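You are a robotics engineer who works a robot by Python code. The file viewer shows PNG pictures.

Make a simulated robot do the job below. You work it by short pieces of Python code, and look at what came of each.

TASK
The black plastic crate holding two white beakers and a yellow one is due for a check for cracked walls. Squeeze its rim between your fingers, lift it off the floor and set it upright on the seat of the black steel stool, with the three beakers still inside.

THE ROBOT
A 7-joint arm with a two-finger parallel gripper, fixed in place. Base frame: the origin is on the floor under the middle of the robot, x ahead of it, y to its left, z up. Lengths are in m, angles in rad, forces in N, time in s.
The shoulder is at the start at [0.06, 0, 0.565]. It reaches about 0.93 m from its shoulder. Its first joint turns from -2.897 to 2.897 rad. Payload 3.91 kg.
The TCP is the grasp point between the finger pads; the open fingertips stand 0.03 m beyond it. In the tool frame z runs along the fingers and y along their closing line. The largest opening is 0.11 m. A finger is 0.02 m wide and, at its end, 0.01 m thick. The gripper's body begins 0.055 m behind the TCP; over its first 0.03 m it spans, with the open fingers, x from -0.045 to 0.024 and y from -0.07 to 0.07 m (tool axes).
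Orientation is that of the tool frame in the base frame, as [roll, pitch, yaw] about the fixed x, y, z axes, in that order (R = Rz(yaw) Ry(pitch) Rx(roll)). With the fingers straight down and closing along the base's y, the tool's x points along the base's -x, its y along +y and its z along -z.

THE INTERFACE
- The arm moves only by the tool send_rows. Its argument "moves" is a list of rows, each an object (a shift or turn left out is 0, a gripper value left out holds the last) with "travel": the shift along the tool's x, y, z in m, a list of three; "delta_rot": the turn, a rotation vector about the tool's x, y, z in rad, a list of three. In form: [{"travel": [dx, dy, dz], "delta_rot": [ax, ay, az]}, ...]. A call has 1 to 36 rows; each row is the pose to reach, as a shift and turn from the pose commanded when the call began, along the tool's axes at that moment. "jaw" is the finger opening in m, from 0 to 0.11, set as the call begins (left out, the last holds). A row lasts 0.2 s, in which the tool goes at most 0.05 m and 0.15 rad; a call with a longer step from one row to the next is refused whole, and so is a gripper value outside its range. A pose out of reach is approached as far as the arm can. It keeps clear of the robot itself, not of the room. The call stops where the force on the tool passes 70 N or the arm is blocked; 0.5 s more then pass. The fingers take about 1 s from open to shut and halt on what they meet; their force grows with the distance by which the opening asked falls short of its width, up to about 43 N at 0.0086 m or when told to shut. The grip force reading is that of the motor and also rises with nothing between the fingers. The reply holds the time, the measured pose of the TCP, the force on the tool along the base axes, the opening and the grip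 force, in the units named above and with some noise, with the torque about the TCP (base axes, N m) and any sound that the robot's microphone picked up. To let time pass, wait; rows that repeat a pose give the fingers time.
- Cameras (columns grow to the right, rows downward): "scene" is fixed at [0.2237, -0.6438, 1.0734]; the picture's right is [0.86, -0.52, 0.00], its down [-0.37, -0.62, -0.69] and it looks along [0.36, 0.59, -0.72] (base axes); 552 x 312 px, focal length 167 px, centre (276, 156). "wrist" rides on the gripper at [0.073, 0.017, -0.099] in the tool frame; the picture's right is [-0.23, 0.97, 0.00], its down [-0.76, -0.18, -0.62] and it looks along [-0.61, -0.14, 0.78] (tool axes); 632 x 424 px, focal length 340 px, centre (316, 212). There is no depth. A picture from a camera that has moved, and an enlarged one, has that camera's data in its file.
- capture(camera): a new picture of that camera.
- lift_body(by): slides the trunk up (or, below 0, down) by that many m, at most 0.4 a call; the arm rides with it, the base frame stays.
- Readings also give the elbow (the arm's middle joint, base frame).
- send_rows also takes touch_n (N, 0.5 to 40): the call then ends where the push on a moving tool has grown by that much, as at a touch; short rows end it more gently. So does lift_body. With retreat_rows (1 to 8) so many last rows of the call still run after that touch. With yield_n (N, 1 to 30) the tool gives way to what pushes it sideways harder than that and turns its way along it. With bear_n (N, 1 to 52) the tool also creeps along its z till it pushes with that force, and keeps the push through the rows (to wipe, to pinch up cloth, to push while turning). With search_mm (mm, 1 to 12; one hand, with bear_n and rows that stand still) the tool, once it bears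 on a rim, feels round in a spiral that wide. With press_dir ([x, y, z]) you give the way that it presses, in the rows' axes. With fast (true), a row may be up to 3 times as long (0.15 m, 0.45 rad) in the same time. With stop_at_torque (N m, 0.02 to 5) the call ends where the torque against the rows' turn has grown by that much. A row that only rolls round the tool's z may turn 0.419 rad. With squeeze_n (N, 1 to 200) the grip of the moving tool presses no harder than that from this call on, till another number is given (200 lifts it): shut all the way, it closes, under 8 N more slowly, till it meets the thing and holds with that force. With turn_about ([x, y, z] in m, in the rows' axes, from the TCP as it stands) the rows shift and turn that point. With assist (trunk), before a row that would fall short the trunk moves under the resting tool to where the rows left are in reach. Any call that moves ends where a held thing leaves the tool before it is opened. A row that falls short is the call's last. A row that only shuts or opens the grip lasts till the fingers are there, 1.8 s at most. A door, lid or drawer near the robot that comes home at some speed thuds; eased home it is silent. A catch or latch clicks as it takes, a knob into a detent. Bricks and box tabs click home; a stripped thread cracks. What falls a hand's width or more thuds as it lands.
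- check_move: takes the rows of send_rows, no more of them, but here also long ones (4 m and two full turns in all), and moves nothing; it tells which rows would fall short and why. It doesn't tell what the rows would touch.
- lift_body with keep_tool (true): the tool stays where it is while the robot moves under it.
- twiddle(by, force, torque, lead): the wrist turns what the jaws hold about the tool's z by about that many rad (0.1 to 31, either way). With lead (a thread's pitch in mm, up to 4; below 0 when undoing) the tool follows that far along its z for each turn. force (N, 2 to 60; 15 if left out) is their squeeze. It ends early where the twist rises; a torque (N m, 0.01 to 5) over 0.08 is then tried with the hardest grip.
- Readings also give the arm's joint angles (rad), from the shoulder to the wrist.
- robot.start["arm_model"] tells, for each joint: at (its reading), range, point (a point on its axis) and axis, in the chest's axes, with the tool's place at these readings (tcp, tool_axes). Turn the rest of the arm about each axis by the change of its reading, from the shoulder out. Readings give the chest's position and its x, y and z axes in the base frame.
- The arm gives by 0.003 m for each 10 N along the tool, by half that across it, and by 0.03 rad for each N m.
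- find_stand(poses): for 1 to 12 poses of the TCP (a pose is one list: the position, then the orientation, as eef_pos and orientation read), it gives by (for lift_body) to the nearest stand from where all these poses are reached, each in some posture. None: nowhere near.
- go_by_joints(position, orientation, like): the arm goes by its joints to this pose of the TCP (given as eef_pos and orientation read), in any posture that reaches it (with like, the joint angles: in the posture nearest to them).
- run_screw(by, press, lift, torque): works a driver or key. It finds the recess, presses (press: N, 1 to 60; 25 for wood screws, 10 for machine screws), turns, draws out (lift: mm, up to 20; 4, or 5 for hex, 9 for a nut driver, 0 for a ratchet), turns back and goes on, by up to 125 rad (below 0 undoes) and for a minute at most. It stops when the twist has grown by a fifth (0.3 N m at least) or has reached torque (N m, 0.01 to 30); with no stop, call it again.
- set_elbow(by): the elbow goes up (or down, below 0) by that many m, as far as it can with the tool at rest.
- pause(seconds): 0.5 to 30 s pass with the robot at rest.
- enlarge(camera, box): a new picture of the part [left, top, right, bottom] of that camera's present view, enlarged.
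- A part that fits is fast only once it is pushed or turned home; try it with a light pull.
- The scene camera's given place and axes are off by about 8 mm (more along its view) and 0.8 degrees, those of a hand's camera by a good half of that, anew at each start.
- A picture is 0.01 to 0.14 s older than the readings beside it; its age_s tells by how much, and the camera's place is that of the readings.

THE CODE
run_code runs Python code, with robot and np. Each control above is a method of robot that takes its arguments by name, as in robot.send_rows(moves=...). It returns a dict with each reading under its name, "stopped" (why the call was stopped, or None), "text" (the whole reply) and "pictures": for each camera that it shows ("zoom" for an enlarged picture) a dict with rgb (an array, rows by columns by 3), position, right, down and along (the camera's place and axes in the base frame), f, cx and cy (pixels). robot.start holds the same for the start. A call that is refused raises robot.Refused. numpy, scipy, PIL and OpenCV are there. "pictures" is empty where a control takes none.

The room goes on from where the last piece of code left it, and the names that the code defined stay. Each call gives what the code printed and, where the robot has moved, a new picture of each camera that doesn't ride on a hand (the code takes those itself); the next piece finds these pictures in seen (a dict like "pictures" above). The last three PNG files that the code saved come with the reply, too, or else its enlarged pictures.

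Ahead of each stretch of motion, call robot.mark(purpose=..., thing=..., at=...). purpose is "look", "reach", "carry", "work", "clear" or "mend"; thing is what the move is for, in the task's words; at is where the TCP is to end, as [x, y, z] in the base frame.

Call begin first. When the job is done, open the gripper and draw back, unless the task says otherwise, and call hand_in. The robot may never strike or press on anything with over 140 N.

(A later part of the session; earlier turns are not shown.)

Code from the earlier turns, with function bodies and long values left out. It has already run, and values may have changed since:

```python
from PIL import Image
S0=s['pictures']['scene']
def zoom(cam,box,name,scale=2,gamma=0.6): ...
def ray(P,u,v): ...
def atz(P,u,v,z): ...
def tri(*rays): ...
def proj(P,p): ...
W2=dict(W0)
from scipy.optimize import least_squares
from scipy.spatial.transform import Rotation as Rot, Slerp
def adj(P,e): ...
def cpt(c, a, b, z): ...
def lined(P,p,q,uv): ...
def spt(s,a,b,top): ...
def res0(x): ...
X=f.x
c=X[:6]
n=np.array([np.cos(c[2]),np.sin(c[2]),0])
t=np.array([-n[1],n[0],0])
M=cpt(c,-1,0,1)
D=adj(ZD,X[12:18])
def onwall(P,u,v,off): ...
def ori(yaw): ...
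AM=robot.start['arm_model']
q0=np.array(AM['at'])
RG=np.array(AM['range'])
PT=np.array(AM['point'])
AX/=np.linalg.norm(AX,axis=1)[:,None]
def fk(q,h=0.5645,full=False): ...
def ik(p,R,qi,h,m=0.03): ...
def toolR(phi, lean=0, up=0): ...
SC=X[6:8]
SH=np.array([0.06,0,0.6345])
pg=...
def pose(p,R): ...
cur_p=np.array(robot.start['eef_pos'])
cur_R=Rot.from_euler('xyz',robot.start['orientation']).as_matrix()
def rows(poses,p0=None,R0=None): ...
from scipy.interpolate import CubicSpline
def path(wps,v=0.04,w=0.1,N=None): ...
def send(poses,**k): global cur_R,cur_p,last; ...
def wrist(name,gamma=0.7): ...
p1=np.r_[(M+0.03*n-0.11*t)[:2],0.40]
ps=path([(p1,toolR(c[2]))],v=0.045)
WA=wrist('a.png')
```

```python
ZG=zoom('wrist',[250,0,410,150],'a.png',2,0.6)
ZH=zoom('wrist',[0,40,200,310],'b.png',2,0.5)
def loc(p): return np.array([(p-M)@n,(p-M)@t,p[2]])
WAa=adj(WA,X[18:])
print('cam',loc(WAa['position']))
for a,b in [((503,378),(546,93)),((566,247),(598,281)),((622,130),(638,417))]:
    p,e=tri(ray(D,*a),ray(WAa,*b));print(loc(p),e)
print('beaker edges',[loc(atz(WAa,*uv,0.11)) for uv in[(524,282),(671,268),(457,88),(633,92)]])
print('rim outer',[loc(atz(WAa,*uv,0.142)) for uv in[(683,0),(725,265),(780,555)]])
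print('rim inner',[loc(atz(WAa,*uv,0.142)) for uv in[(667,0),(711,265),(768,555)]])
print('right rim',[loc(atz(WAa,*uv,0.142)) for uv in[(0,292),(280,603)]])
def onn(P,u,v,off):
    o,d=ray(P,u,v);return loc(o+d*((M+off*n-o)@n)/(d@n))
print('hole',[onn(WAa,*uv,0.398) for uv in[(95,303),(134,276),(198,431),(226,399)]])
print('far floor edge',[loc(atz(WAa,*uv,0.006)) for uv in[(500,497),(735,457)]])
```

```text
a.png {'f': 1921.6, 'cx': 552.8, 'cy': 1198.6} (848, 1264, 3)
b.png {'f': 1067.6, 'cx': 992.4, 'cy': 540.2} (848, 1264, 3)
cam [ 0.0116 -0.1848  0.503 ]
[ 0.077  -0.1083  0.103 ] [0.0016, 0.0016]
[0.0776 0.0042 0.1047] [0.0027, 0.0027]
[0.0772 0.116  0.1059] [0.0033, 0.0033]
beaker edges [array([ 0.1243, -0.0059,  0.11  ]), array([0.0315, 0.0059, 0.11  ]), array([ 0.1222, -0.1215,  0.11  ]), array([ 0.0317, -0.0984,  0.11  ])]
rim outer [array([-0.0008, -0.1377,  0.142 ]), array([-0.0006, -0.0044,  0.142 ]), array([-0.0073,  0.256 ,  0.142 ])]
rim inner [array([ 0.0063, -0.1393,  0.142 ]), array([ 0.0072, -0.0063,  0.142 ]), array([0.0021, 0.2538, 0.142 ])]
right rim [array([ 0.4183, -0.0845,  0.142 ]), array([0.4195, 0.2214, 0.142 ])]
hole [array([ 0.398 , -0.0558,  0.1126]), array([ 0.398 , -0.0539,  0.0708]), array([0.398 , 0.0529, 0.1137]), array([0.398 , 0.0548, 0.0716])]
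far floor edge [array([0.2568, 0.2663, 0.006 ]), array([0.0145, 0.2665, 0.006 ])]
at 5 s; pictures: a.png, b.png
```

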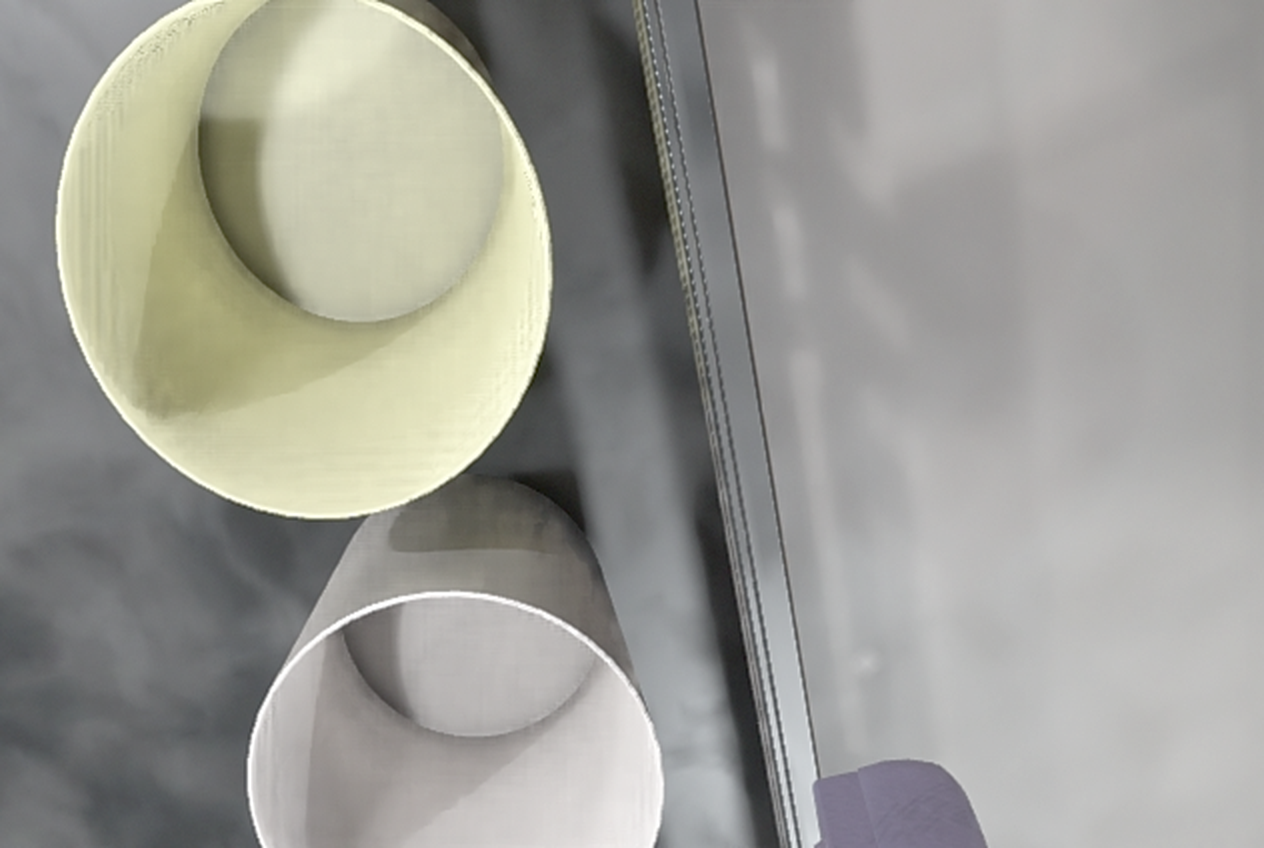

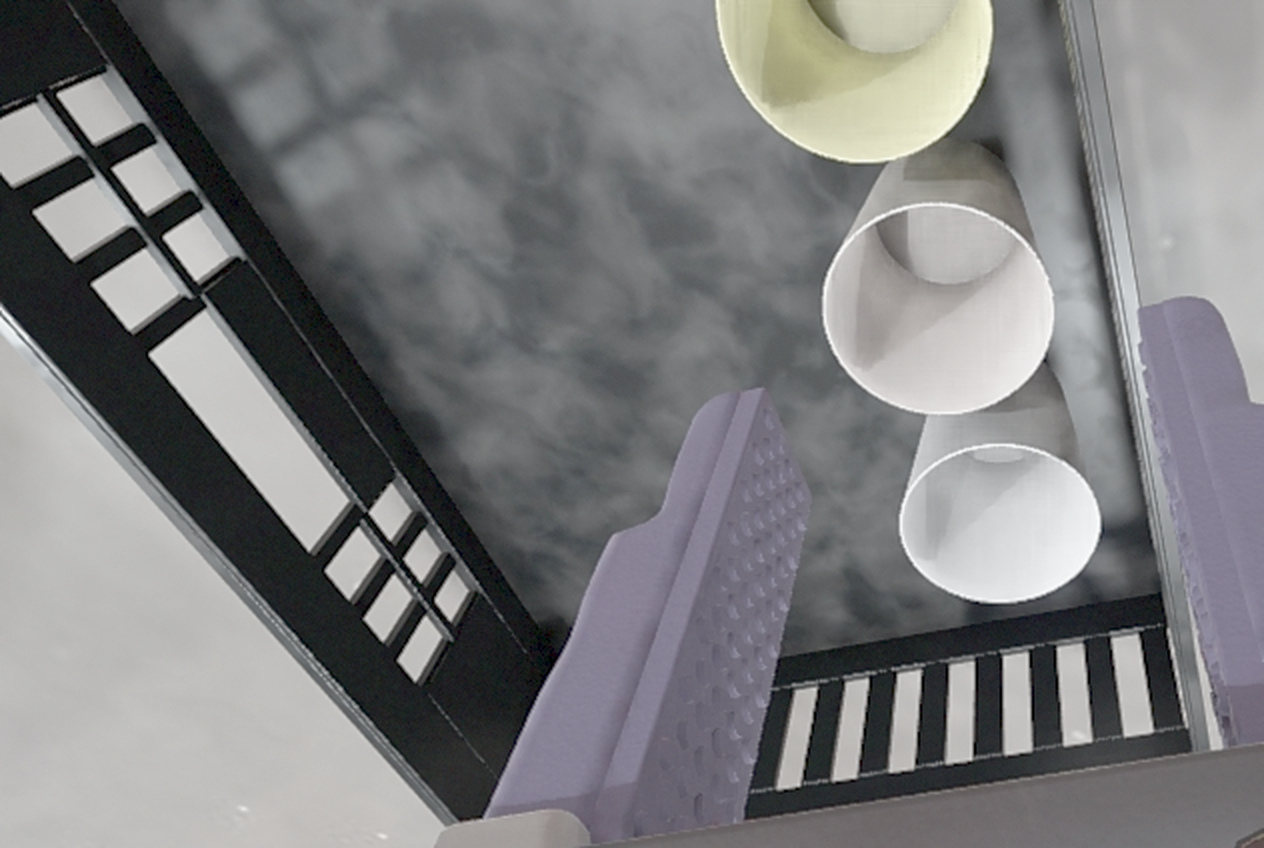

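```python
Rm=Rot.from_euler('xyz',last['orientation']).as_matrix();pm=np.array(last['eef_pos'])
T=dict(WA);T['position']=Rm.T@(WA['position']-pm)
for k in('right','down','along'):T[k]=Rm.T@WA[k]
print(T['position'],T['right'],T['down'],T['along'])
def onax(P,u,v,ax,val):
    o,d=ray(P,u,v);return o+d*(val-o[ax])/d[ax]
print('body edge',[onax(T,*uv,0,0.024) for uv in[(480,600),(760,560),(1110,507),(85,663)]])
for nm,a,b in[('tip inner',(873,246),(726,277)),('step outer',(1010,301),(823,337)),('step root',(973,299),(795,336)),('base outer',(1170,476),(900,519)),('carrier inner',(1080,493),(815,535)),('carrier outer',(1192,477),(917,521)),('tip outer',(925,240),(768,272))]:
    o1,d1=ray(T,*a);o2,d2=ray(T,*b)
    print(nm,tri((o1-[0,0.05485,0],d1),(o2-[0,0.02515,0],d2)))
ZI=zoom('wrist',[0,110,150,260],'a.png',2,0.5)
ZJ=zoom('wrist',[330,120,480,290],'b.png',2,0.6)
```

```text
[ 0.0718  0.0168 -0.0982] [-0.2291  0.9734 -0.0013] [-0.7624 -0.1803 -0.6214] [-0.6052 -0.1413  0.7834]
body edge [array([ 0.024 , -0.0089, -0.0586]), array([ 0.024 ,  0.0172, -0.0589]), array([ 0.024 ,  0.0458, -0.0589]), array([ 0.024 , -0.0517, -0.0589])]
tip inner (array([ 0.0054, -0.0038,  0.0308]), [0.0, 0.0])
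step outer (array([ 0.0067,  0.0093, -0.0002]), [0.0, 0.0])
step root (array([0.0055, 0.0053, 0.004 ]), [0.0002, 0.0002])
base outer (array([ 0.0068,  0.0093, -0.0417]), [0.0, 0.0])
carrier inner (array([ 0.0076, -0.0009, -0.0428]), [0.0, 0.0])
carrier outer (array([ 0.0071,  0.011 , -0.0426]), [0.0001, 0.0001])
tip outer (array([0.0077, 0.0042, 0.0245]), [0.0001, 0.0001])
a.png {'f': 1921.6, 'cx': 1786.4, 'cy': 576.6} (848, 1264, 3)
b.png {'f': 1695.6, 'cx': 188.0, 'cy': 459.0} (848, 1264, 3)
at 5 s; pictures: a.png, b.png
```

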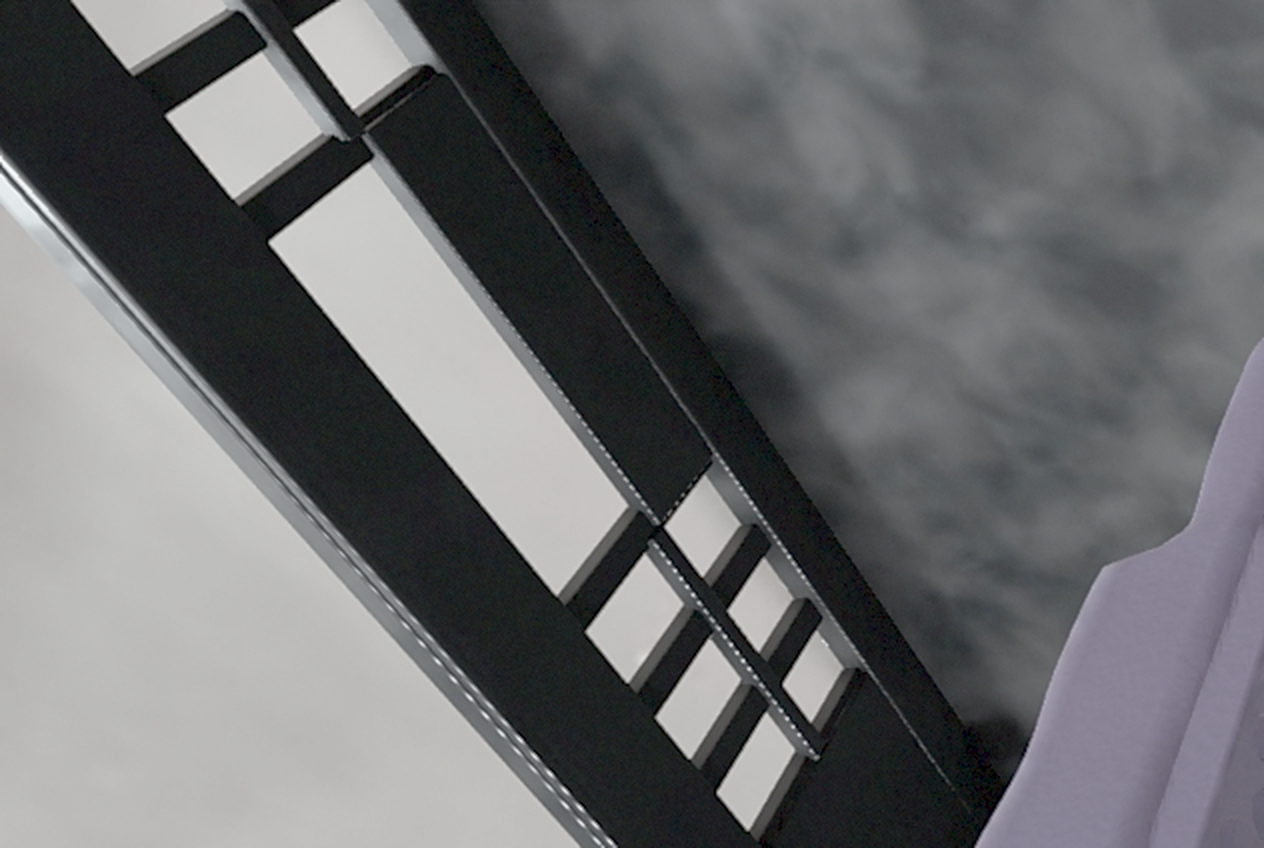

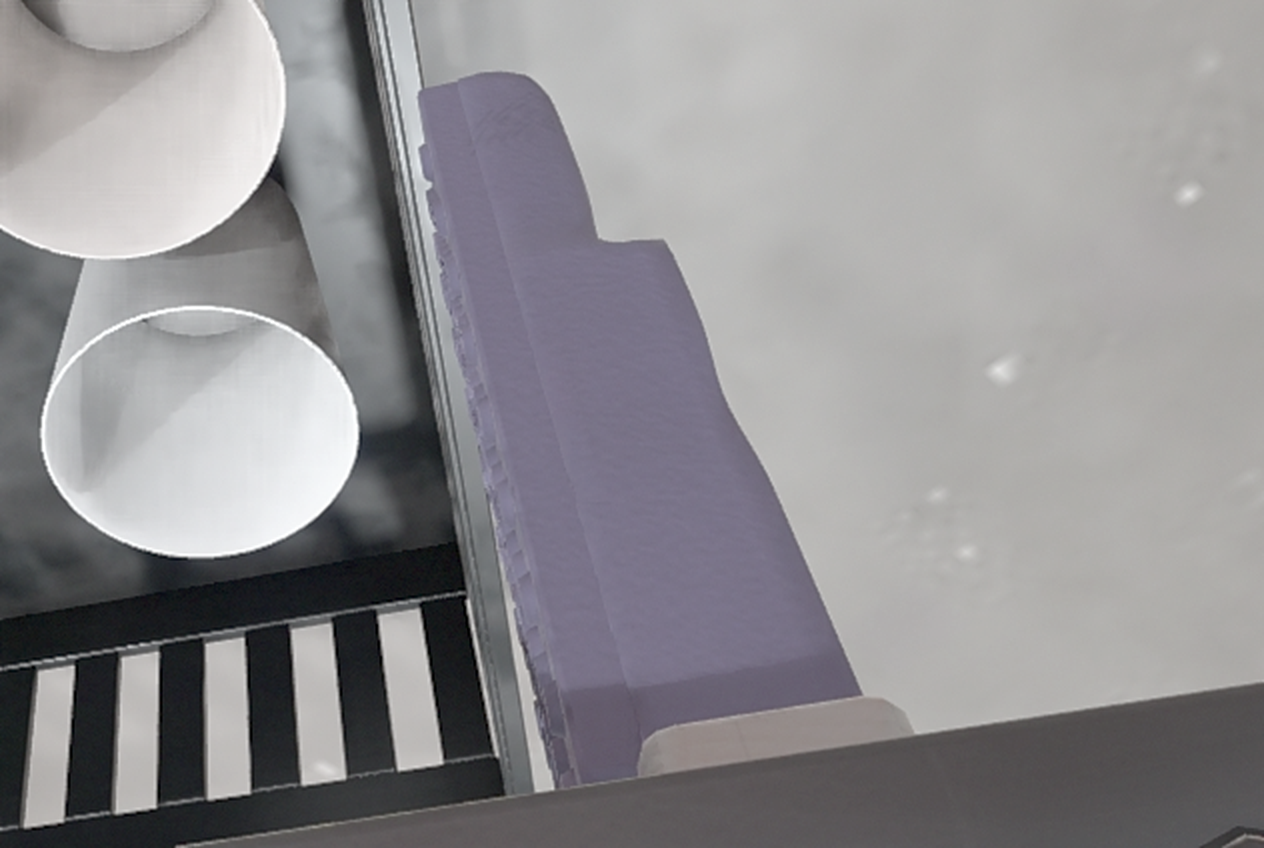

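```python
for nm,a,b in[('tip inner L',(358,353),(487,328)),('step outer L',(246,448),(387,421)),('carrier inner L',(172,631),(370,598))]:
    o1,d1=ray(T,*a);o2,d2=ray(T,*b)
    print(nm,tri((o1+[0,0.05485,0],d1),(o2+[0,0.02515,0],d2)))
I=adj(ZI,X[18:])
for off in(0.394,0.398,0.402):
    print(off,[(k,onn(I,*uv,off)[1:].round(4).tolist()) for k,uv in dict(rim=(300,500),holeTop=(400,403),holeBot=(520,335),low=(580,262),floor=(680,295),b1=(240,204),b2=(269,243),b3=(565,607),b4=(586,632)).items()])
G=adj(ZG,X[18:]);J=adj(ZJ,X[18:])
for z in (0.145,0.15,0.155):
    print(z,'outer',[loc(atz(G,*uv,z))[:2] for uv in[(695,0),(818,775)]],loc(atz(J,533,790,z))[:2],'inner',[loc(atz(G,*uv,z))[:2] for uv in[(657,0),(645,0),(788,775),(778,775)]],loc(atz(J,503,790,z))[:2])
print([loc(atz(G,*uv,0.107)) for uv in[(550,230),(661,760)]])
```

```text
tip inner L (array([ 0.0073, -0.0046,  0.0275]), [0.0002, 0.0002])
step outer L (array([ 0.0053, -0.0209,  0.0026]), [0.0001, 0.0001])
carrier inner L (array([ 0.008 , -0.0083, -0.0424]), [0.0001, 0.0001])
0.394 [('rim', [-0.0116, 0.1574]), ('holeTop', [-0.0114, 0.118]), ('holeBot', [-0.0025, 0.073]), ('low', [-0.0046, 0.0385]), ('floor', [0.0221, 0.0119]), ('b1', [-0.0654, 0.1174]), ('b2', [-0.0557, 0.118]), ('b3', [0.0534, 0.1186]), ('b4', [0.0623, 0.1184])]
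0.398 [('rim', [-0.0098, 0.1538]), ('holeTop', [-0.0095, 0.114]), ('holeBot', [-0.0006, 0.0685]), ('low', [-0.0027, 0.0336]), ('floor', [0.0243, 0.0067]), ('b1', [-0.0641, 0.1133]), ('b2', [-0.0543, 0.114]), ('b3', [0.0559, 0.1145]), ('b4', [0.0649, 0.1144])]
0.402 [('rim', [-0.008, 0.1502]), ('holeTop', [-0.0077, 0.11]), ('holeBot', [0.0014, 0.064]), ('low', [-0.0008, 0.0288]), ('floor', [0.0264, 0.0016]), ('b1', [-0.0629, 0.1093]), ('b2', [-0.053, 0.11]), ('b3', [0.0584, 0.1105]), ('b4', [0.0675, 0.1104])]
0.145 outer [array([-0.0004, -0.1382]), array([-0.0001, -0.0002])] [0.0006 0.2527] inner [array([ 0.0055, -0.1395]), array([ 0.0074, -0.14  ]), array([ 0.0058, -0.0016]), array([ 0.0078, -0.002 ])] [0.01   0.2505]
0.15 outer [array([-0.0002, -0.1388]), array([ 0.    , -0.0028])] [0.0007 0.2466] inner [array([ 0.0056, -0.1402]), array([ 0.0074, -0.1406]), array([ 0.0059, -0.0041]), array([ 0.0078, -0.0046])] [0.01   0.2444]
0.155 outer [array([-0.    , -0.1395]), array([ 0.0002, -0.0054])] [0.0009 0.2405] inner [array([ 0.0057, -0.1408]), array([ 0.0075, -0.1412]), array([ 0.006 , -0.0067]), array([ 0.0079, -0.0071])] [0.01   0.2383]
[array([ 0.0317, -0.103 ,  0.107 ]), array([0.0323, 0.0078, 0.107 ])]
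at 5 s; pictures: none, as the robot has not moved
```

```python
def W(a,b,z): return np.r_[(M+a*n+b*t)[:2],z]
Rg=toolR(c[2])
robot.mark(purpose='reach',thing='black plastic crate',at=W(0.001,-0.058,0.105).tolist())
send(path([(W(0.001,-0.058,0.21),Rg)],v=0.04),jaw=0.036)
WB=wrist('a.png',0.6)
```

```text
clock: 6.8
eef_pos: [0.2549, 0.5077, 0.2126]
orientation: [-3.137, 0.0, -2.204]
wrist_force: [0.5, 0.9, -0.8]
moment: [0.01, 0.01, 0.02]
grip_width: 0.0362
grip_force: 0.1
joint angles: [-1.11, 1.08, 0.131, 1.585, -0.255, 0.489, 0.461]
elbow: [0.2112, 0.3134, 0.7101]
joints allow a turn about the tool's z of: [3.491, -4.014]
trunk travel left (down, up): [-0.12, 0.07]
chest position: [0.0013, 0.0023, 0.5643]
chest axes: [[1.0, 0.0, -0.0012], [0.0, 1.0, -0.0047], [0.0012, 0.0047, 1.0]]
at 7 s; pictures: scene, a.png
```

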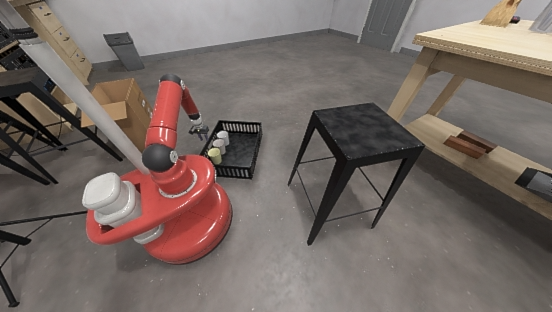

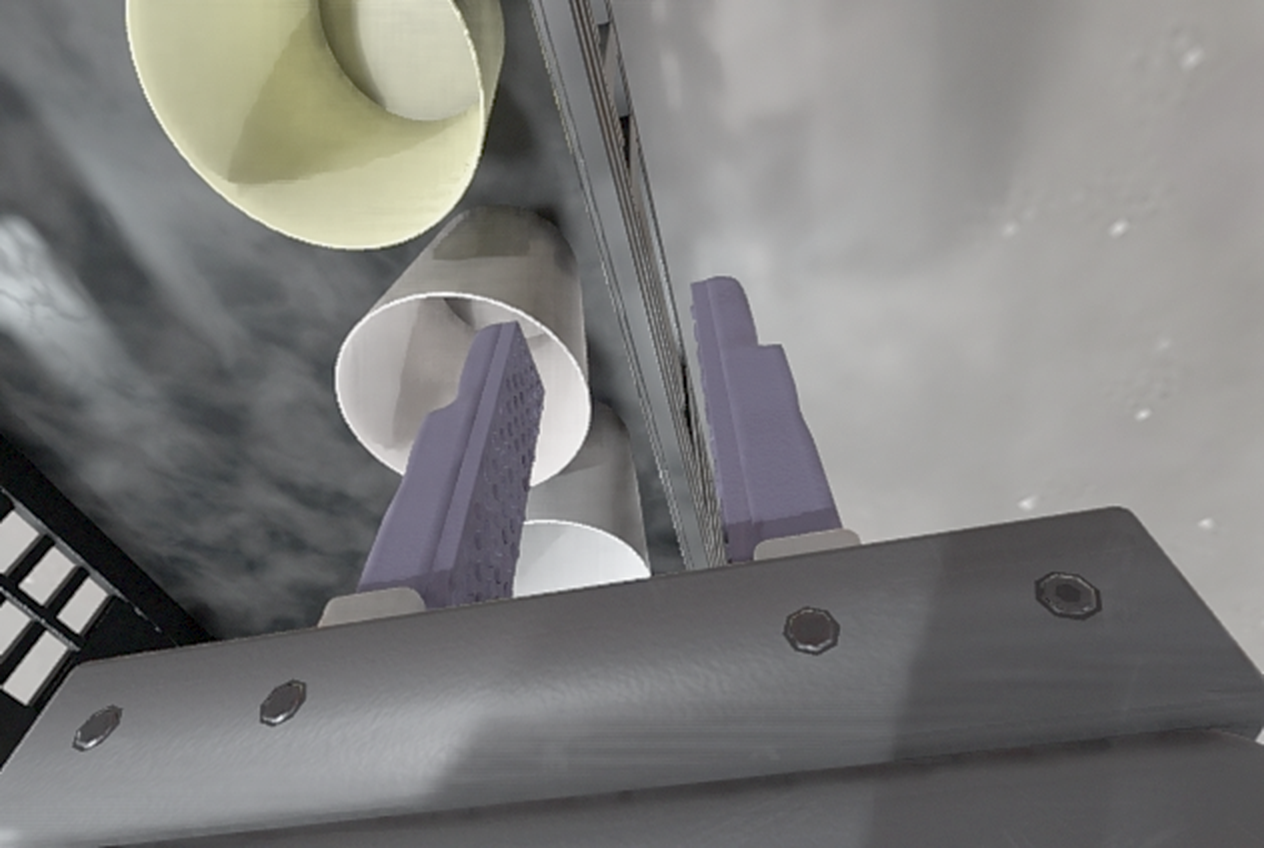

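```python
ZK=zoom('wrist',[230,0,390,110],'a.png',2,0.6)
def fixcam(P,r):
    Rm=Rot.from_euler('xyz',r['orientation']).as_matrix();Q=dict(P);Q['position']=P['position']+Rm@np.array([0,0.0044,0]);return Q
B=fixcam(WB,last);print('cam',loc(B['position']),'tcp',loc(np.array(last['eef_pos'])))
for z in(0.148,0.154,0.16):
    print(z,'in',[loc(atz(B,*uv,z))[:2] for uv in[(528,0),(612,300),(686,570)]],'out',[loc(atz(B,*uv,z))[:2] for uv in[(569,0),(642,300),(708,567)]])
A_=dict(WA);A_['position']=WA['position']+Rm@np.array([0,0.0044,0])
print('first view',[loc(atz(A_,*uv,.154))[:2] for uv in[(683,0),(725,265),(667,0),(711,265)]])
I_=dict(ZI);I_['position']=A_['position']
for a,b in[((717,795),(3,686)),((750,833),(25,706)),((784,684),(58,618)),((767,711),(50,636))]:
    p,e=tri(ray(I_,*a),ray(B,*b));print(loc(p),e)
```

```text
a.png {'f': 2620.4, 'cx': 678.2, 'cy': 1634.4} (848, 1264, 3)
cam [-0.0215 -0.1304  0.3117] tcp [-0.0008 -0.0568  0.2126]
0.148 in [array([ 0.0043, -0.1163]), array([ 0.0043, -0.0454]), array([0.0049, 0.07  ])] out [array([-0.0039, -0.1144]), array([-0.0035, -0.0436]), array([-0.0034,  0.0701])]
0.154 in [array([ 0.0034, -0.1168]), array([ 0.0034, -0.0485]), array([0.0039, 0.0627])] out [array([-0.0045, -0.115 ]), array([-0.0042, -0.0468]), array([-0.004 ,  0.0628])]
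0.16 in [array([ 0.0024, -0.1173]), array([ 0.0024, -0.0517]), array([0.003 , 0.0553])] out [array([-0.0052, -0.1156]), array([-0.0049, -0.05  ]), array([-0.0047,  0.0554])]
first view [array([-0.0039, -0.1383]), array([-0.0039, -0.0108]), array([ 0.0029, -0.1398]), array([ 0.0036, -0.0126])]
[0.3935 0.1283 0.112 ] [0.0002, 0.0002]
[0.3884 0.1416 0.1165] [0.0007, 0.0007]
[0.389  0.1255 0.07  ] [0.0007, 0.0007]
[0.392  0.1291 0.0786] [0.0018, 0.0018]
at 7 s; pictures: a.png
```

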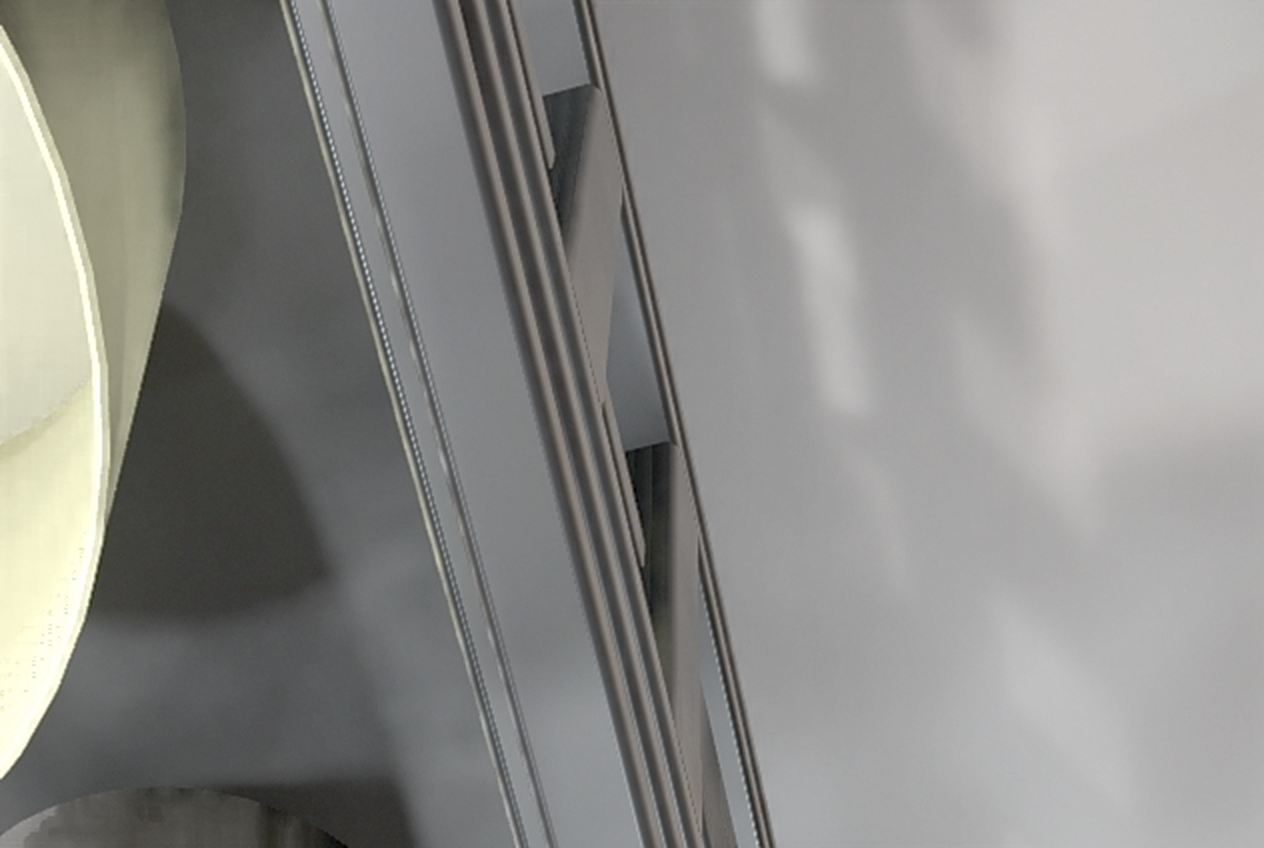

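```python
K=fixcam(ZK,last)
print([onn(K,*uv,-0.004) for uv in[(595,86),(672,441)]],[loc(atz(K,*uv,0.034)) for uv in[(595,86),(672,441)]])
robot.mark(purpose='reach',thing='rim of the black plastic crate',at=W(0.001,-0.058,0.103).tolist())
send(path([(W(0.0012,-0.058,0.103),Rg)],v=0.022))
if np.linalg.norm(last['wrist_force'])<4 and not last['stopped']:
    send([(cur_p,cur_R)],jaw=0.0)
WC=wrist('a.png',0.6); rC=last
```

```text
[array([-0.004 , -0.0933,  0.0327]), array([-0.004 , -0.0619,  0.034 ])] [array([-0.0041, -0.0934,  0.034 ]), array([-0.004 , -0.0619,  0.034 ])]
clock: 8.9
eef_pos: [0.2546, 0.5062, 0.1025]
orientation: [-3.137, 0.002, -2.204]
wrist_force: [-0.3, 0.6, 0.3]
moment: [0.03, 0.02, 0.03]
grip_width: 0.0362
grip_force: 0.0
joint angles: [-1.134, 1.335, 0.101, 1.414, -0.264, 0.4, 0.463]
elbow: [0.2165, 0.3402, 0.6148]
joints allow a turn about the tool's z of: [3.491, -4.014]
trunk travel left (down, up): [-0.12, 0.07]
chest position: [0.0008, 0.0021, 0.5639]
chest axes: [[1.0, 0.0, -0.0011], [0.0, 1.0, -0.0047], [0.0011, 0.0047, 1.0]]
clock: 9.7
eef_pos: [0.255, 0.5063, 0.1027]
orientation: [-3.141, 0.0, -2.206]
wrist_force: [1.2, 1.5, 0.1]
mean force: [0.23, 0.5, -0.06]
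moment: [0.06, -0.09, 0.03]
grip_width: 0.0064
grip_force: 43.3
joint angles: [-1.131, 1.335, 0.105, 1.414, -0.262, 0.401, 0.463]
elbow: [0.2138, 0.338, 0.6139]
joints allow a turn about the tool's z of: [3.491, -4.014]
trunk travel left (down, up): [-0.12, 0.07]
chest position: [0.0009, 0.0021, 0.5639]
chest axes: [[1.0, -0.0001, -0.0012], [0.0001, 1.0, -0.0047], [0.0012, 0.0047, 1.0]]
at 10 s; pictures: scene, a.png
```

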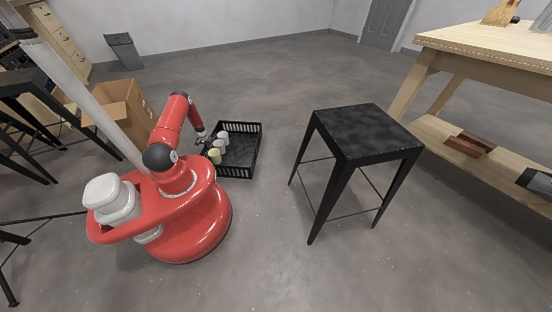

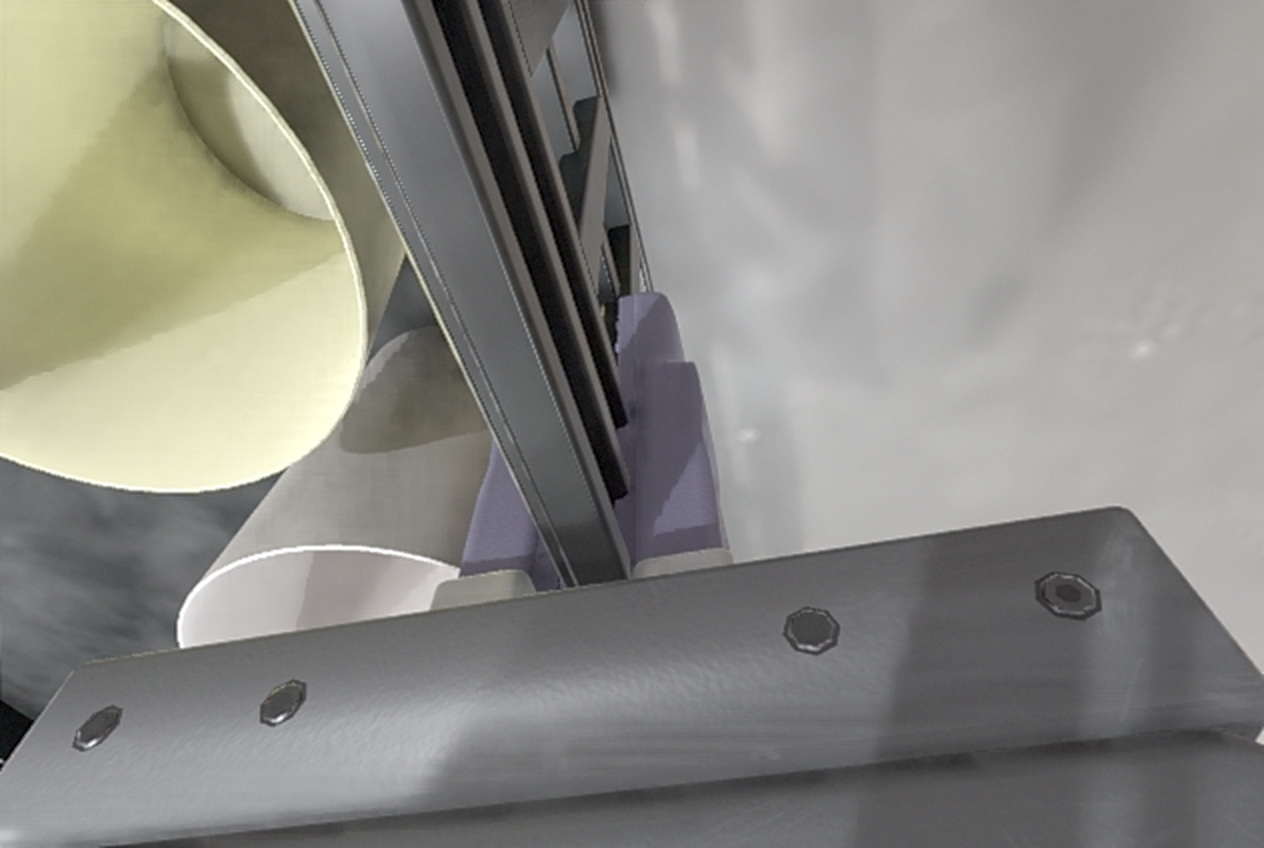

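```python
robot.mark(purpose='carry',thing='black plastic crate',at=[0.61,-0.30,0.76])
send(path([(W(0.0012,-0.058,0.165),toolR(c[2],0.01,0.04))],N=8))
WD=wrist('a.png',0.6)
ZL=zoom('scene',[180,110,290,180],'b.png',2)
```

```text
clock: 12.0
eef_pos: [0.2536, 0.507, 0.1663]
orientation: [-3.113, 0.011, -2.205]
wrist_force: [-0.4, -0.3, -11.2]
moment: [0.76, 2.27, -0.02]
grip_width: 0.0065
grip_force: 42.8
joint angles: [-1.157, 1.182, 0.084, 1.527, -0.255, 0.436, 0.485]
elbow: [0.2033, 0.3309, 0.6716]
joints allow a turn about the tool's z of: [3.491, -4.014]
trunk travel left (down, up): [-0.12, 0.07]
chest position: [0.0008, 0.0031, 0.5638]
chest axes: [[1.0, 0.0, -0.0019], [0.0, 1.0, -0.0056], [0.0019, 0.0056, 1.0]]
b.png {'f': 1491.2, 'cx': 917.4, 'cy': 410.0} (624, 1104, 3)
at 12 s; pictures: scene, a.png, b.png
```

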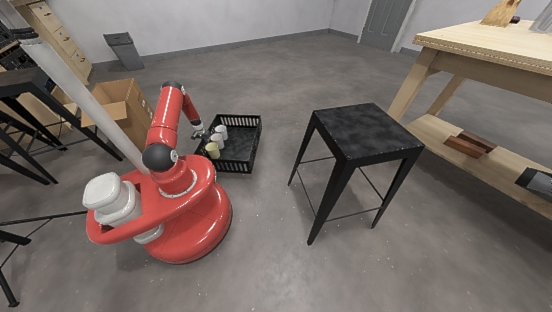

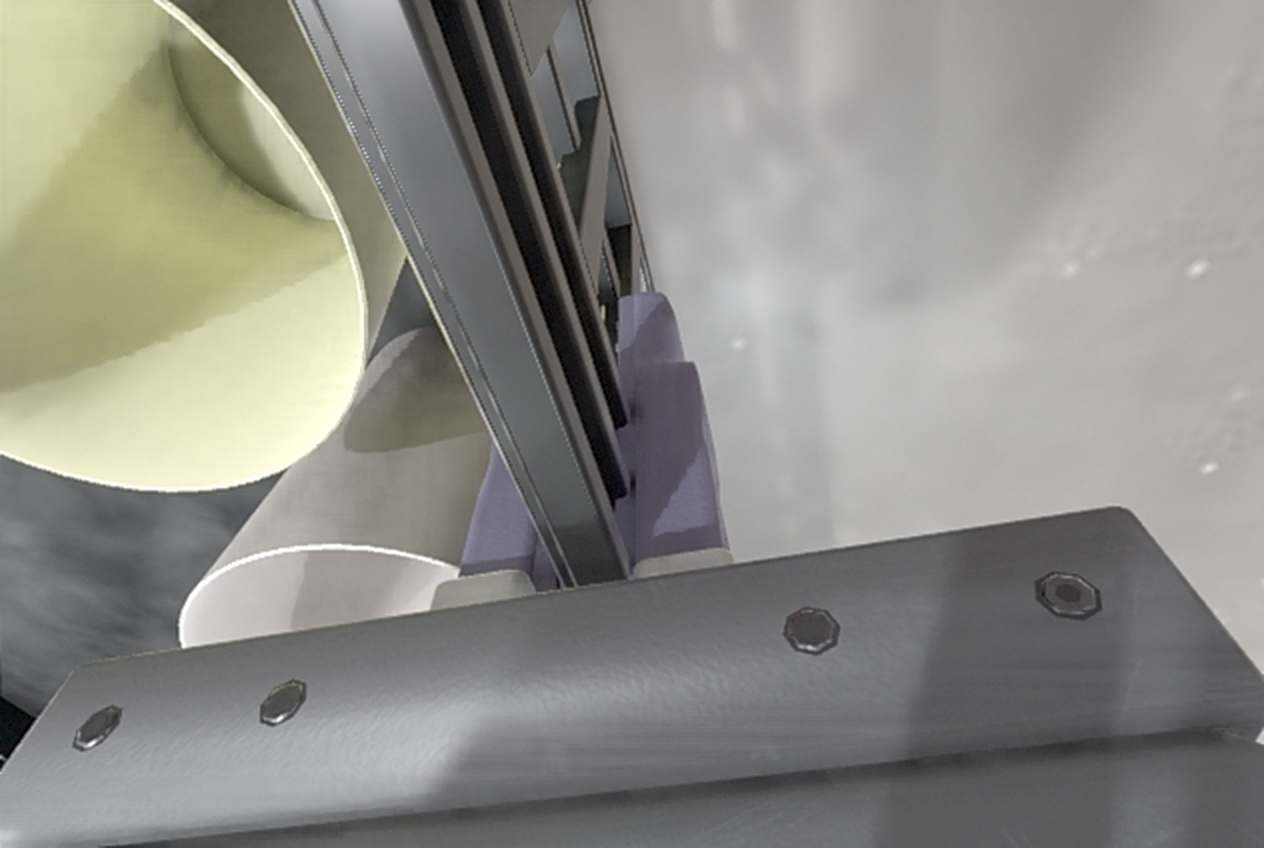

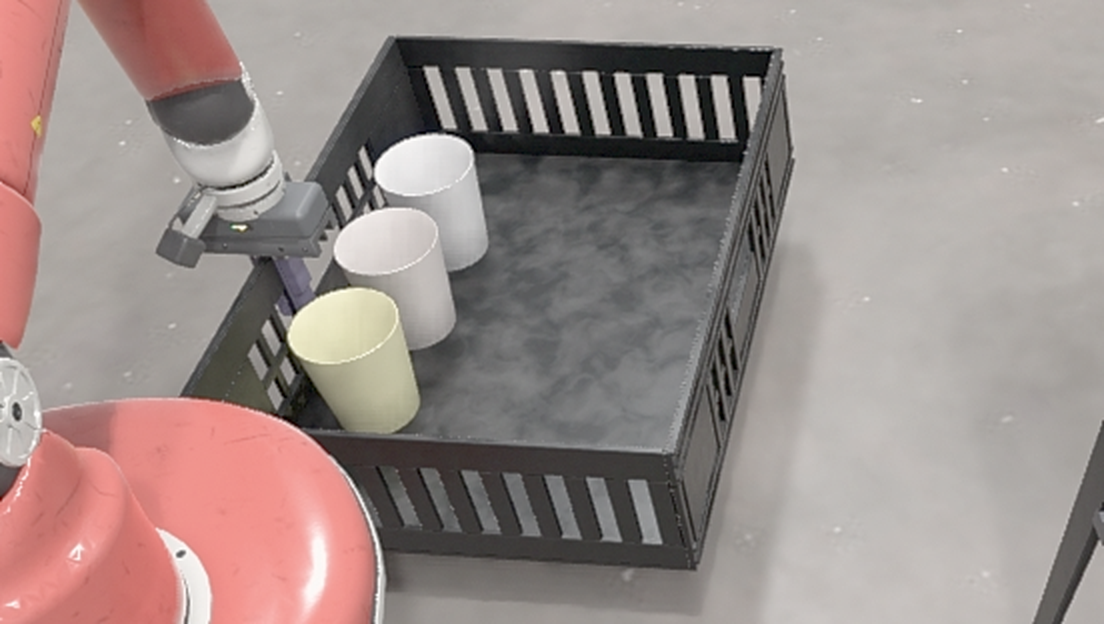

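```python
def res1(x):
    cc=x[:6];m=cpt(cc,-1,0,1)
    return np.r_[res0(x),(cc[5]-0.153)/0.0015,((m-M)@n+0.004)/0.001,((m-M)@t-0.001)/0.003,(cc[2]-c[2])/0.003]
f=least_squares(res1,X);X1=f.x;print(X1[:6],X1[6:12],X1[12:18],X1[18:],f.fun.round(1),sep='\n')
SC=X1[6:8];HS=X1[11];ES=X1[12:18];Sa=adj(S0,ES)
print('bench foot',atz(W2,522,517,0),'top corner',[atz(Sa,414,35,z) for z in(0.8,0.85,0.9)],'edge',[atz(Sa,551,59,z) for z in(0.8,0.85,0.9)])
Rc=toolR(c[2],0.005,0.016)
PF=np.r_[SC-(0.195*n+0.059*t)[:2],HS+0.1027];print('final',PF)
sv=cur_p.copy();cur_p=cur_p+[0,0,0.07]
wps=[(np.array([0.285,0.49,0.55]),Rc),(np.array([0.385,0.35,0.80]),Rc),(np.array([0.53,0.05,0.845]),Rc),(PF+[-0.012,0.012,0.033],Rc)]
ps=path(wps,N=36);cur_p=sv
P=np.array([p for p,_ in ps]);print('max step',np.linalg.norm(np.diff(P,axis=0),axis=1).max(),'len',np.linalg.norm(np.diff(P,axis=0),axis=1).sum())
s_=X1[6:12]
stool=np.array([spt(s_,a,b,1) for a in np.linspace(-1,1,11) for b in np.linspace(-1,1,11)]+[spt(s_,a,b,1)*u+spt(s_,a,b,0)*(1-u) for a in(-1,1) for b in(-1,1) for u in np.linspace(0,1,20)])
def dbox(p,pts):
    d=pts-p;L=np.c_[d@n,d@t,d[:,2]];return np.linalg.norm(np.maximum(0,np.maximum(np.array([-0.005,-0.212,-0.103])-L,L-[0.403,0.33,0.052])),axis=1).min()
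plate=np.array([[0.04+0.22*np.cos(a),0.22*np.sin(a),z] for a in np.linspace(-2,2,40) for z in(0.38,0.47)])
q=np.array(last['joint angles'])
for p,R in ps[::2]+ps[-1:]:
    q,e=ik(p,R,q,0.6345);pts=fk(q,0.6345,True)[2];ua=np.linspace(pts[0],pts[1],5).tolist()+np.linspace(pts[1],pts[3],15).tolist()
    print(p.round(3),q.round(2),round(e,4),'stool %.3f arm %.3f plate %.3f'%(dbox(p,stool),dbox(p,np.array(ua)),dbox(p,plate)))
```

```text
[ 0.4501  0.4344 -0.635   0.4073  0.5357  0.1512]
[ 0.8055 -0.351  -0.3111  0.3037  0.4337  0.6618]
[-0.0013 -0.0002  0.006  -0.0098 -0.0021 -0.0013]
[ 0.0007  0.0013 -0.0077  0.0001  0.0021  0.0028]
[-0.8 -1.2 -0.1 -0.1 -0.5 -0.1  1.4  0.7  0.1  1.9 -0.4 -0.5  0.4  0.5
 -0.3  0.2  0.2  0.1 -0.3  0.6  0.4 -0.5 -0.1 -0.1  0.  -0.4 -0.1 -0.
  0.3 -0.2 -0.1 -0.2  0.   0.5 -0.  -0.7 -0.1 -0.1 -0.4 -0.3 -0.   0.7
 -1.2 -0.3 -0.2  0.2  0.4 -1.5  0.   0.4  0.6 -1.2  0.2 -0.3  0.1]
bench foot [ 1.3131 -0.2382 -0.    ] top corner [array([1.7411, 0.0579, 0.8   ]), array([ 1.4595, -0.0716,  0.85  ]), array([ 1.1778, -0.2011,  0.9   ])] edge [array([ 1.8151, -0.5589,  0.8   ]), array([ 1.5197, -0.5739,  0.85  ]), array([ 1.2243, -0.5888,  0.9   ])]
final [ 0.6135 -0.2827  0.7645]
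max step 0.049927806627765615 len 1.3018622776213464
[0.256 0.506 0.236] [-1.16  1.2   0.08  1.51 -0.26  0.45  0.49] 0.0 stool 0.288 arm 0.360 plate 0.138
[0.256 0.506 0.252] [-1.16  1.16  0.08  1.53 -0.26  0.47  0.48] 0.0 stool 0.290 arm 0.353 plate 0.129
[0.258 0.507 0.295] [-1.14  1.07  0.1   1.57 -0.25  0.52  0.47] 0.0 stool 0.296 arm 0.337 plate 0.111
[0.262 0.508 0.363] [-1.12  0.93  0.13  1.62 -0.23  0.61  0.44] 0.0 stool 0.302 arm 0.322 plate 0.109
[0.269 0.505 0.45 ] [-1.07  0.76  0.16  1.64 -0.2   0.76  0.4 ] 0.0 stool 0.305 arm 0.310 plate 0.111
[0.284 0.491 0.544] [-1.01  0.6   0.19  1.62 -0.15  0.94  0.33] 0.0 stool 0.298 arm 0.269 plate 0.108
[0.307 0.464 0.637] [-0.95  0.46  0.2   1.56 -0.11  1.13  0.24] 0.0 stool 0.275 arm 0.234 plate 0.119
[0.338 0.423 0.721] [-0.86  0.35  0.18  1.48 -0.08  1.32  0.12] 0.0 stool 0.236 arm 0.206 plate 0.170
[0.375 0.366 0.787] [-0.76  0.27  0.14  1.39 -0.05  1.47 -0.03] 0.0 stool 0.179 arm 0.181 plate 0.224
[0.417 0.295 0.829] [-0.63  0.22  0.08  1.34 -0.03  1.57 -0.22] 0.0 stool 0.119 arm 0.173 plate 0.262
[0.461 0.212 0.848] [-0.49  0.2   0.01  1.32 -0.02  1.62 -0.44] 0.0 stool 0.084 arm 0.194 plate 0.284
[0.502 0.122 0.85 ] [-0.33  0.21 -0.07  1.29  0.    1.63 -0.67] 0.0 stool 0.085 arm 0.234 plate 0.300
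[0.537 0.029 0.843] [-0.17  0.26 -0.13  1.24  0.03  1.62 -0.9 ] 0.0 stool 0.078 arm 0.280 plate 0.320
[ 0.563 -0.063  0.832] [-0.    0.35 -0.18  1.16  0.06  1.63 -1.1 ] 0.0 stool 0.067 arm 0.315 plate 0.350
[ 0.581 -0.147  0.819] [ 0.15  0.46 -0.2   1.03  0.09  1.64 -1.26] 0.0 stool 0.054 arm 0.333 plate 0.386
[ 0.592 -0.213  0.808] [ 0.27  0.57 -0.21  0.88  0.11  1.68 -1.37] 0.0 stool 0.043 arm 0.336 plate 0.418
[ 0.599 -0.254  0.8  ] [ 0.35  0.66 -0.21  0.74  0.13  1.73 -1.43] 0.0 stool 0.036 arm 0.332 plate 0.439
[ 0.601 -0.27   0.798] [ 0.38  0.71 -0.21  0.67  0.14  1.76 -1.45] 0.0 stool 0.033 arm 0.329 plate 0.448
[ 0.602 -0.271  0.798] [ 0.39  0.71 -0.21  0.66  0.14  1.76 -1.45] 0.0 stool 0.033 arm 0.329 plate 0.448
at 12 s; pictures: none, as the robot has not moved
```

```python
print('leg line',[proj(Sa,[1.313,-0.22,z]).round() for z in(0.2,0.5,0.8)])
robot.mark(purpose='carry',thing='black plastic crate',at=PF.tolist())
h0=last['chest position'][2]
last=robot.lift_body(by=0.07);print(last['text'])
cur_p=cur_p+[0,0,last['chest position'][2]-h0]
wps=[(np.array([0.285,0.488,0.55]),Rc),(np.array([0.385,0.345,0.797]),Rc),(np.array([0.53,0.05,0.842]),Rc),(PF+[-0.012,0.012,0.031],Rc)]
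ps=path(wps,N=36);P=np.array([p for p,_ in ps]);print(np.linalg.norm(np.diff(P,axis=0),axis=1).max())
ck=robot.check_move(moves=rows(ps))['text'];print(ck)
if ck.startswith('every row') and not last['stopped'] and last['grip_width']<0.008 and last['wrist_force'][2]<-9:
    send(ps)
WE=wrist('a.png',0.6)
ZM=zoom('scene',[250,40,470,190],'b.png',2)
```

```text
leg line [array([371., 146.]), array([391., 111.]), array([421.,  57.])]
clock: 13.6
eef_pos: [0.2529, 0.5075, 0.2359]
orientation: [-3.107, 0.012, -2.203]
wrist_force: [0.2, 0.1, -11.6]
moment: [0.81, 2.27, 0.07]
grip_width: 0.0065
grip_force: 43.2
joint angles: [-1.093, 1.19, 0.182, 1.529, -0.475, 0.464, 0.653]
elbow: [0.2205, 0.3245, 0.7383]
trunk travel left (down, up): [-0.19, 0.0]
chest position: [0.0023, 0.0038, 0.6349]
chest axes: [[1.0, 0.0, -0.002], [0.0, 1.0, -0.0056], [0.002, 0.0056, 1.0]]
0.04950874195475107
every row is in reach
clock: 21.4
eef_pos: [0.5994, -0.269, 0.7911]
orientation: [-3.137, 0.007, -2.208]
wrist_force: [1.8, 0.0, -13.0]
moment: [0.82, 2.21, -0.01]
grip_width: 0.0065
grip_force: 43.6
joint angles: [0.464, 0.695, -0.009, 0.648, 0.012, 1.789, -1.401]
elbow: [0.3014, -0.1204, 0.8865]
joints allow a turn about the tool's z of: [4.538, -1.745]
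trunk travel left (down, up): [-0.176, 0.014]
chest position: [0.0026, -0.0004, 0.6205]
chest axes: [[1.0, 0.0, -0.0047], [0.0, 1.0, 0.0013], [0.0047, -0.0013, 1.0]]
b.png {'f': 696.0, 'cx': 202.6, 'cy': 482.6} (624, 1104, 3)
at 21 s; pictures: scene, a.png, b.png
```

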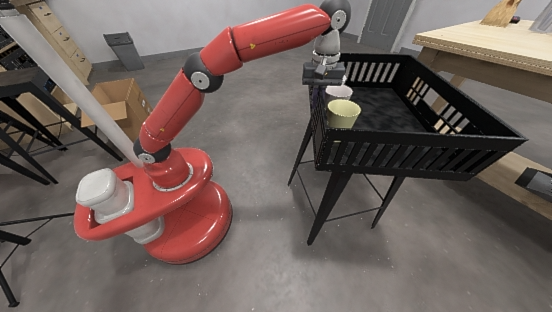

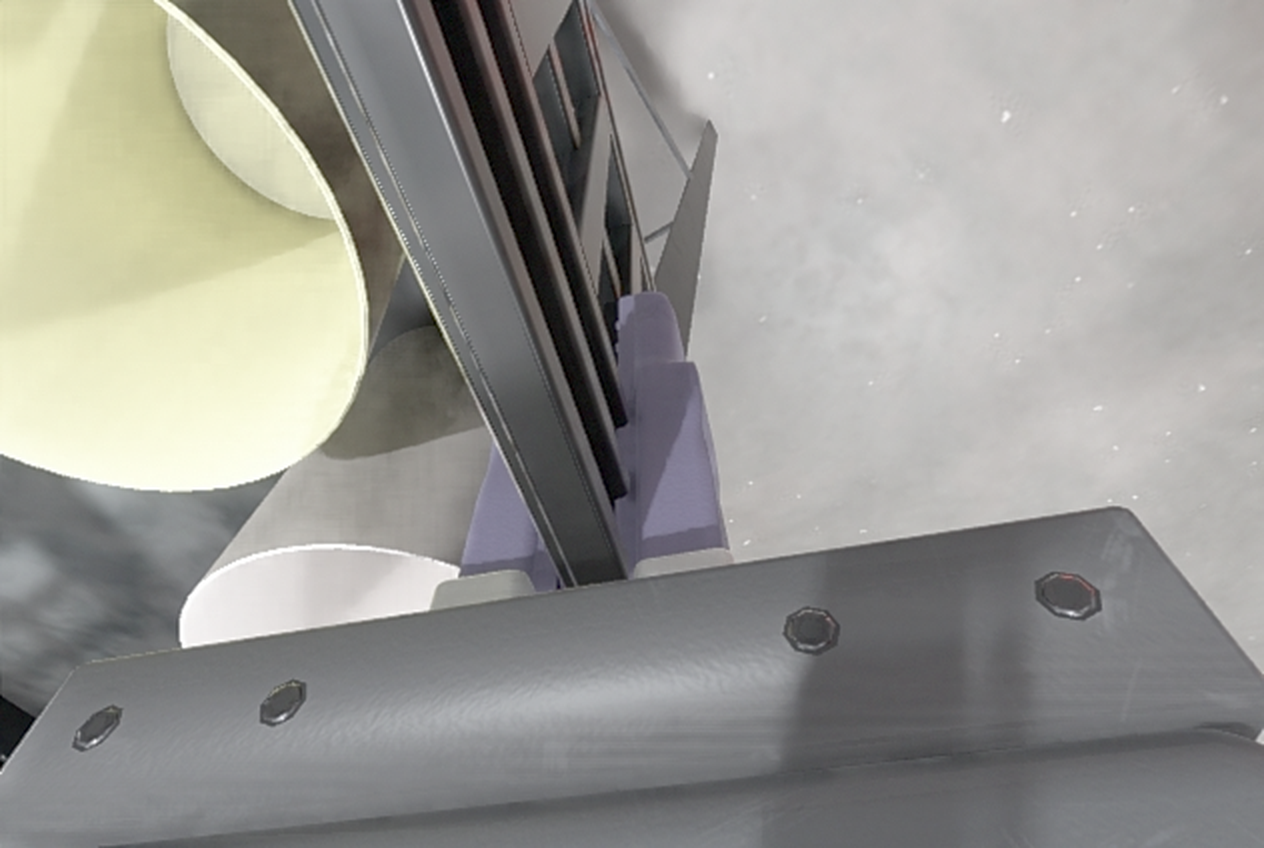

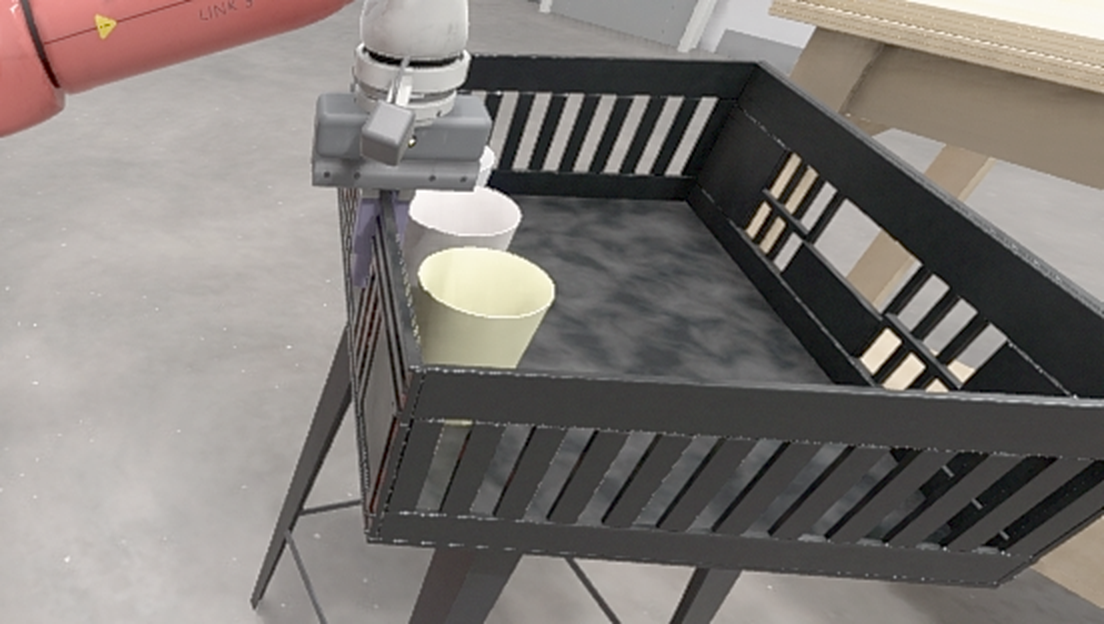

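```python
print('stool foot seen',atz(fixcam(WE,last),712,121,0),'model',spt(s_,-1,1,0))
Rp=toolR(c[2],0.0,0.010)
a=np.r_[PF[:2]+[0.002,-0.001],0.777]
sl=Slerp([0,1],Rot.from_matrix([cur_R,Rp]))
ps=[(cur_p+(a-cur_p)*u,sl(u).as_matrix()) for u in np.linspace(0,1,7)[1:]]+[(a-[0,0,0.002*i],Rp) for i in range(1,13)]
print(robot.check_move(moves=rows(ps))['text'])
robot.mark(purpose='carry',thing='black plastic crate',at=PF.tolist())
send(ps,touch_n=8)
WF=wrist('a.png',0.6)
ZN=zoom('scene',[280,35,540,250],'b.png',2)
```

```text
stool foot seen [ 0.6584 -0.0877 -0.    ] model [ 0.6655 -0.0782  0.    ]
every row is in reach
clock: 24.7
eef_pos: [0.6072, -0.2809, 0.7633]
orientation: [-3.117, 0.007, -2.21]
wrist_force: [0.2, 0.8, -5.2]
moment: [0.89, 1.83, -0.08]
grip_width: 0.0065
grip_force: 43.6
joint angles: [0.475, 0.702, -0.009, 0.719, 0.012, 1.691, -1.41]
elbow: [0.2972, -0.1225, 0.8808]
joints allow a turn about the tool's z of: [4.538, -1.745]
trunk travel left (down, up): [-0.176, 0.014]
chest position: [0.0021, -0.0002, 0.6206]
chest axes: [[1.0, 0.0, -0.0038], [0.0, 1.0, 0.001], [0.0038, -0.001, 1.0]]
stopped in row 14: the force on the tool changed by as much as was asked; the commanded pose now lies on the row's line, as far along as the tool got
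b.png {'f': 485.6, 'cx': 303.0, 'cy': 351.2} (624, 1104, 3)
at 25 s; pictures: scene, a.png, b.png
```

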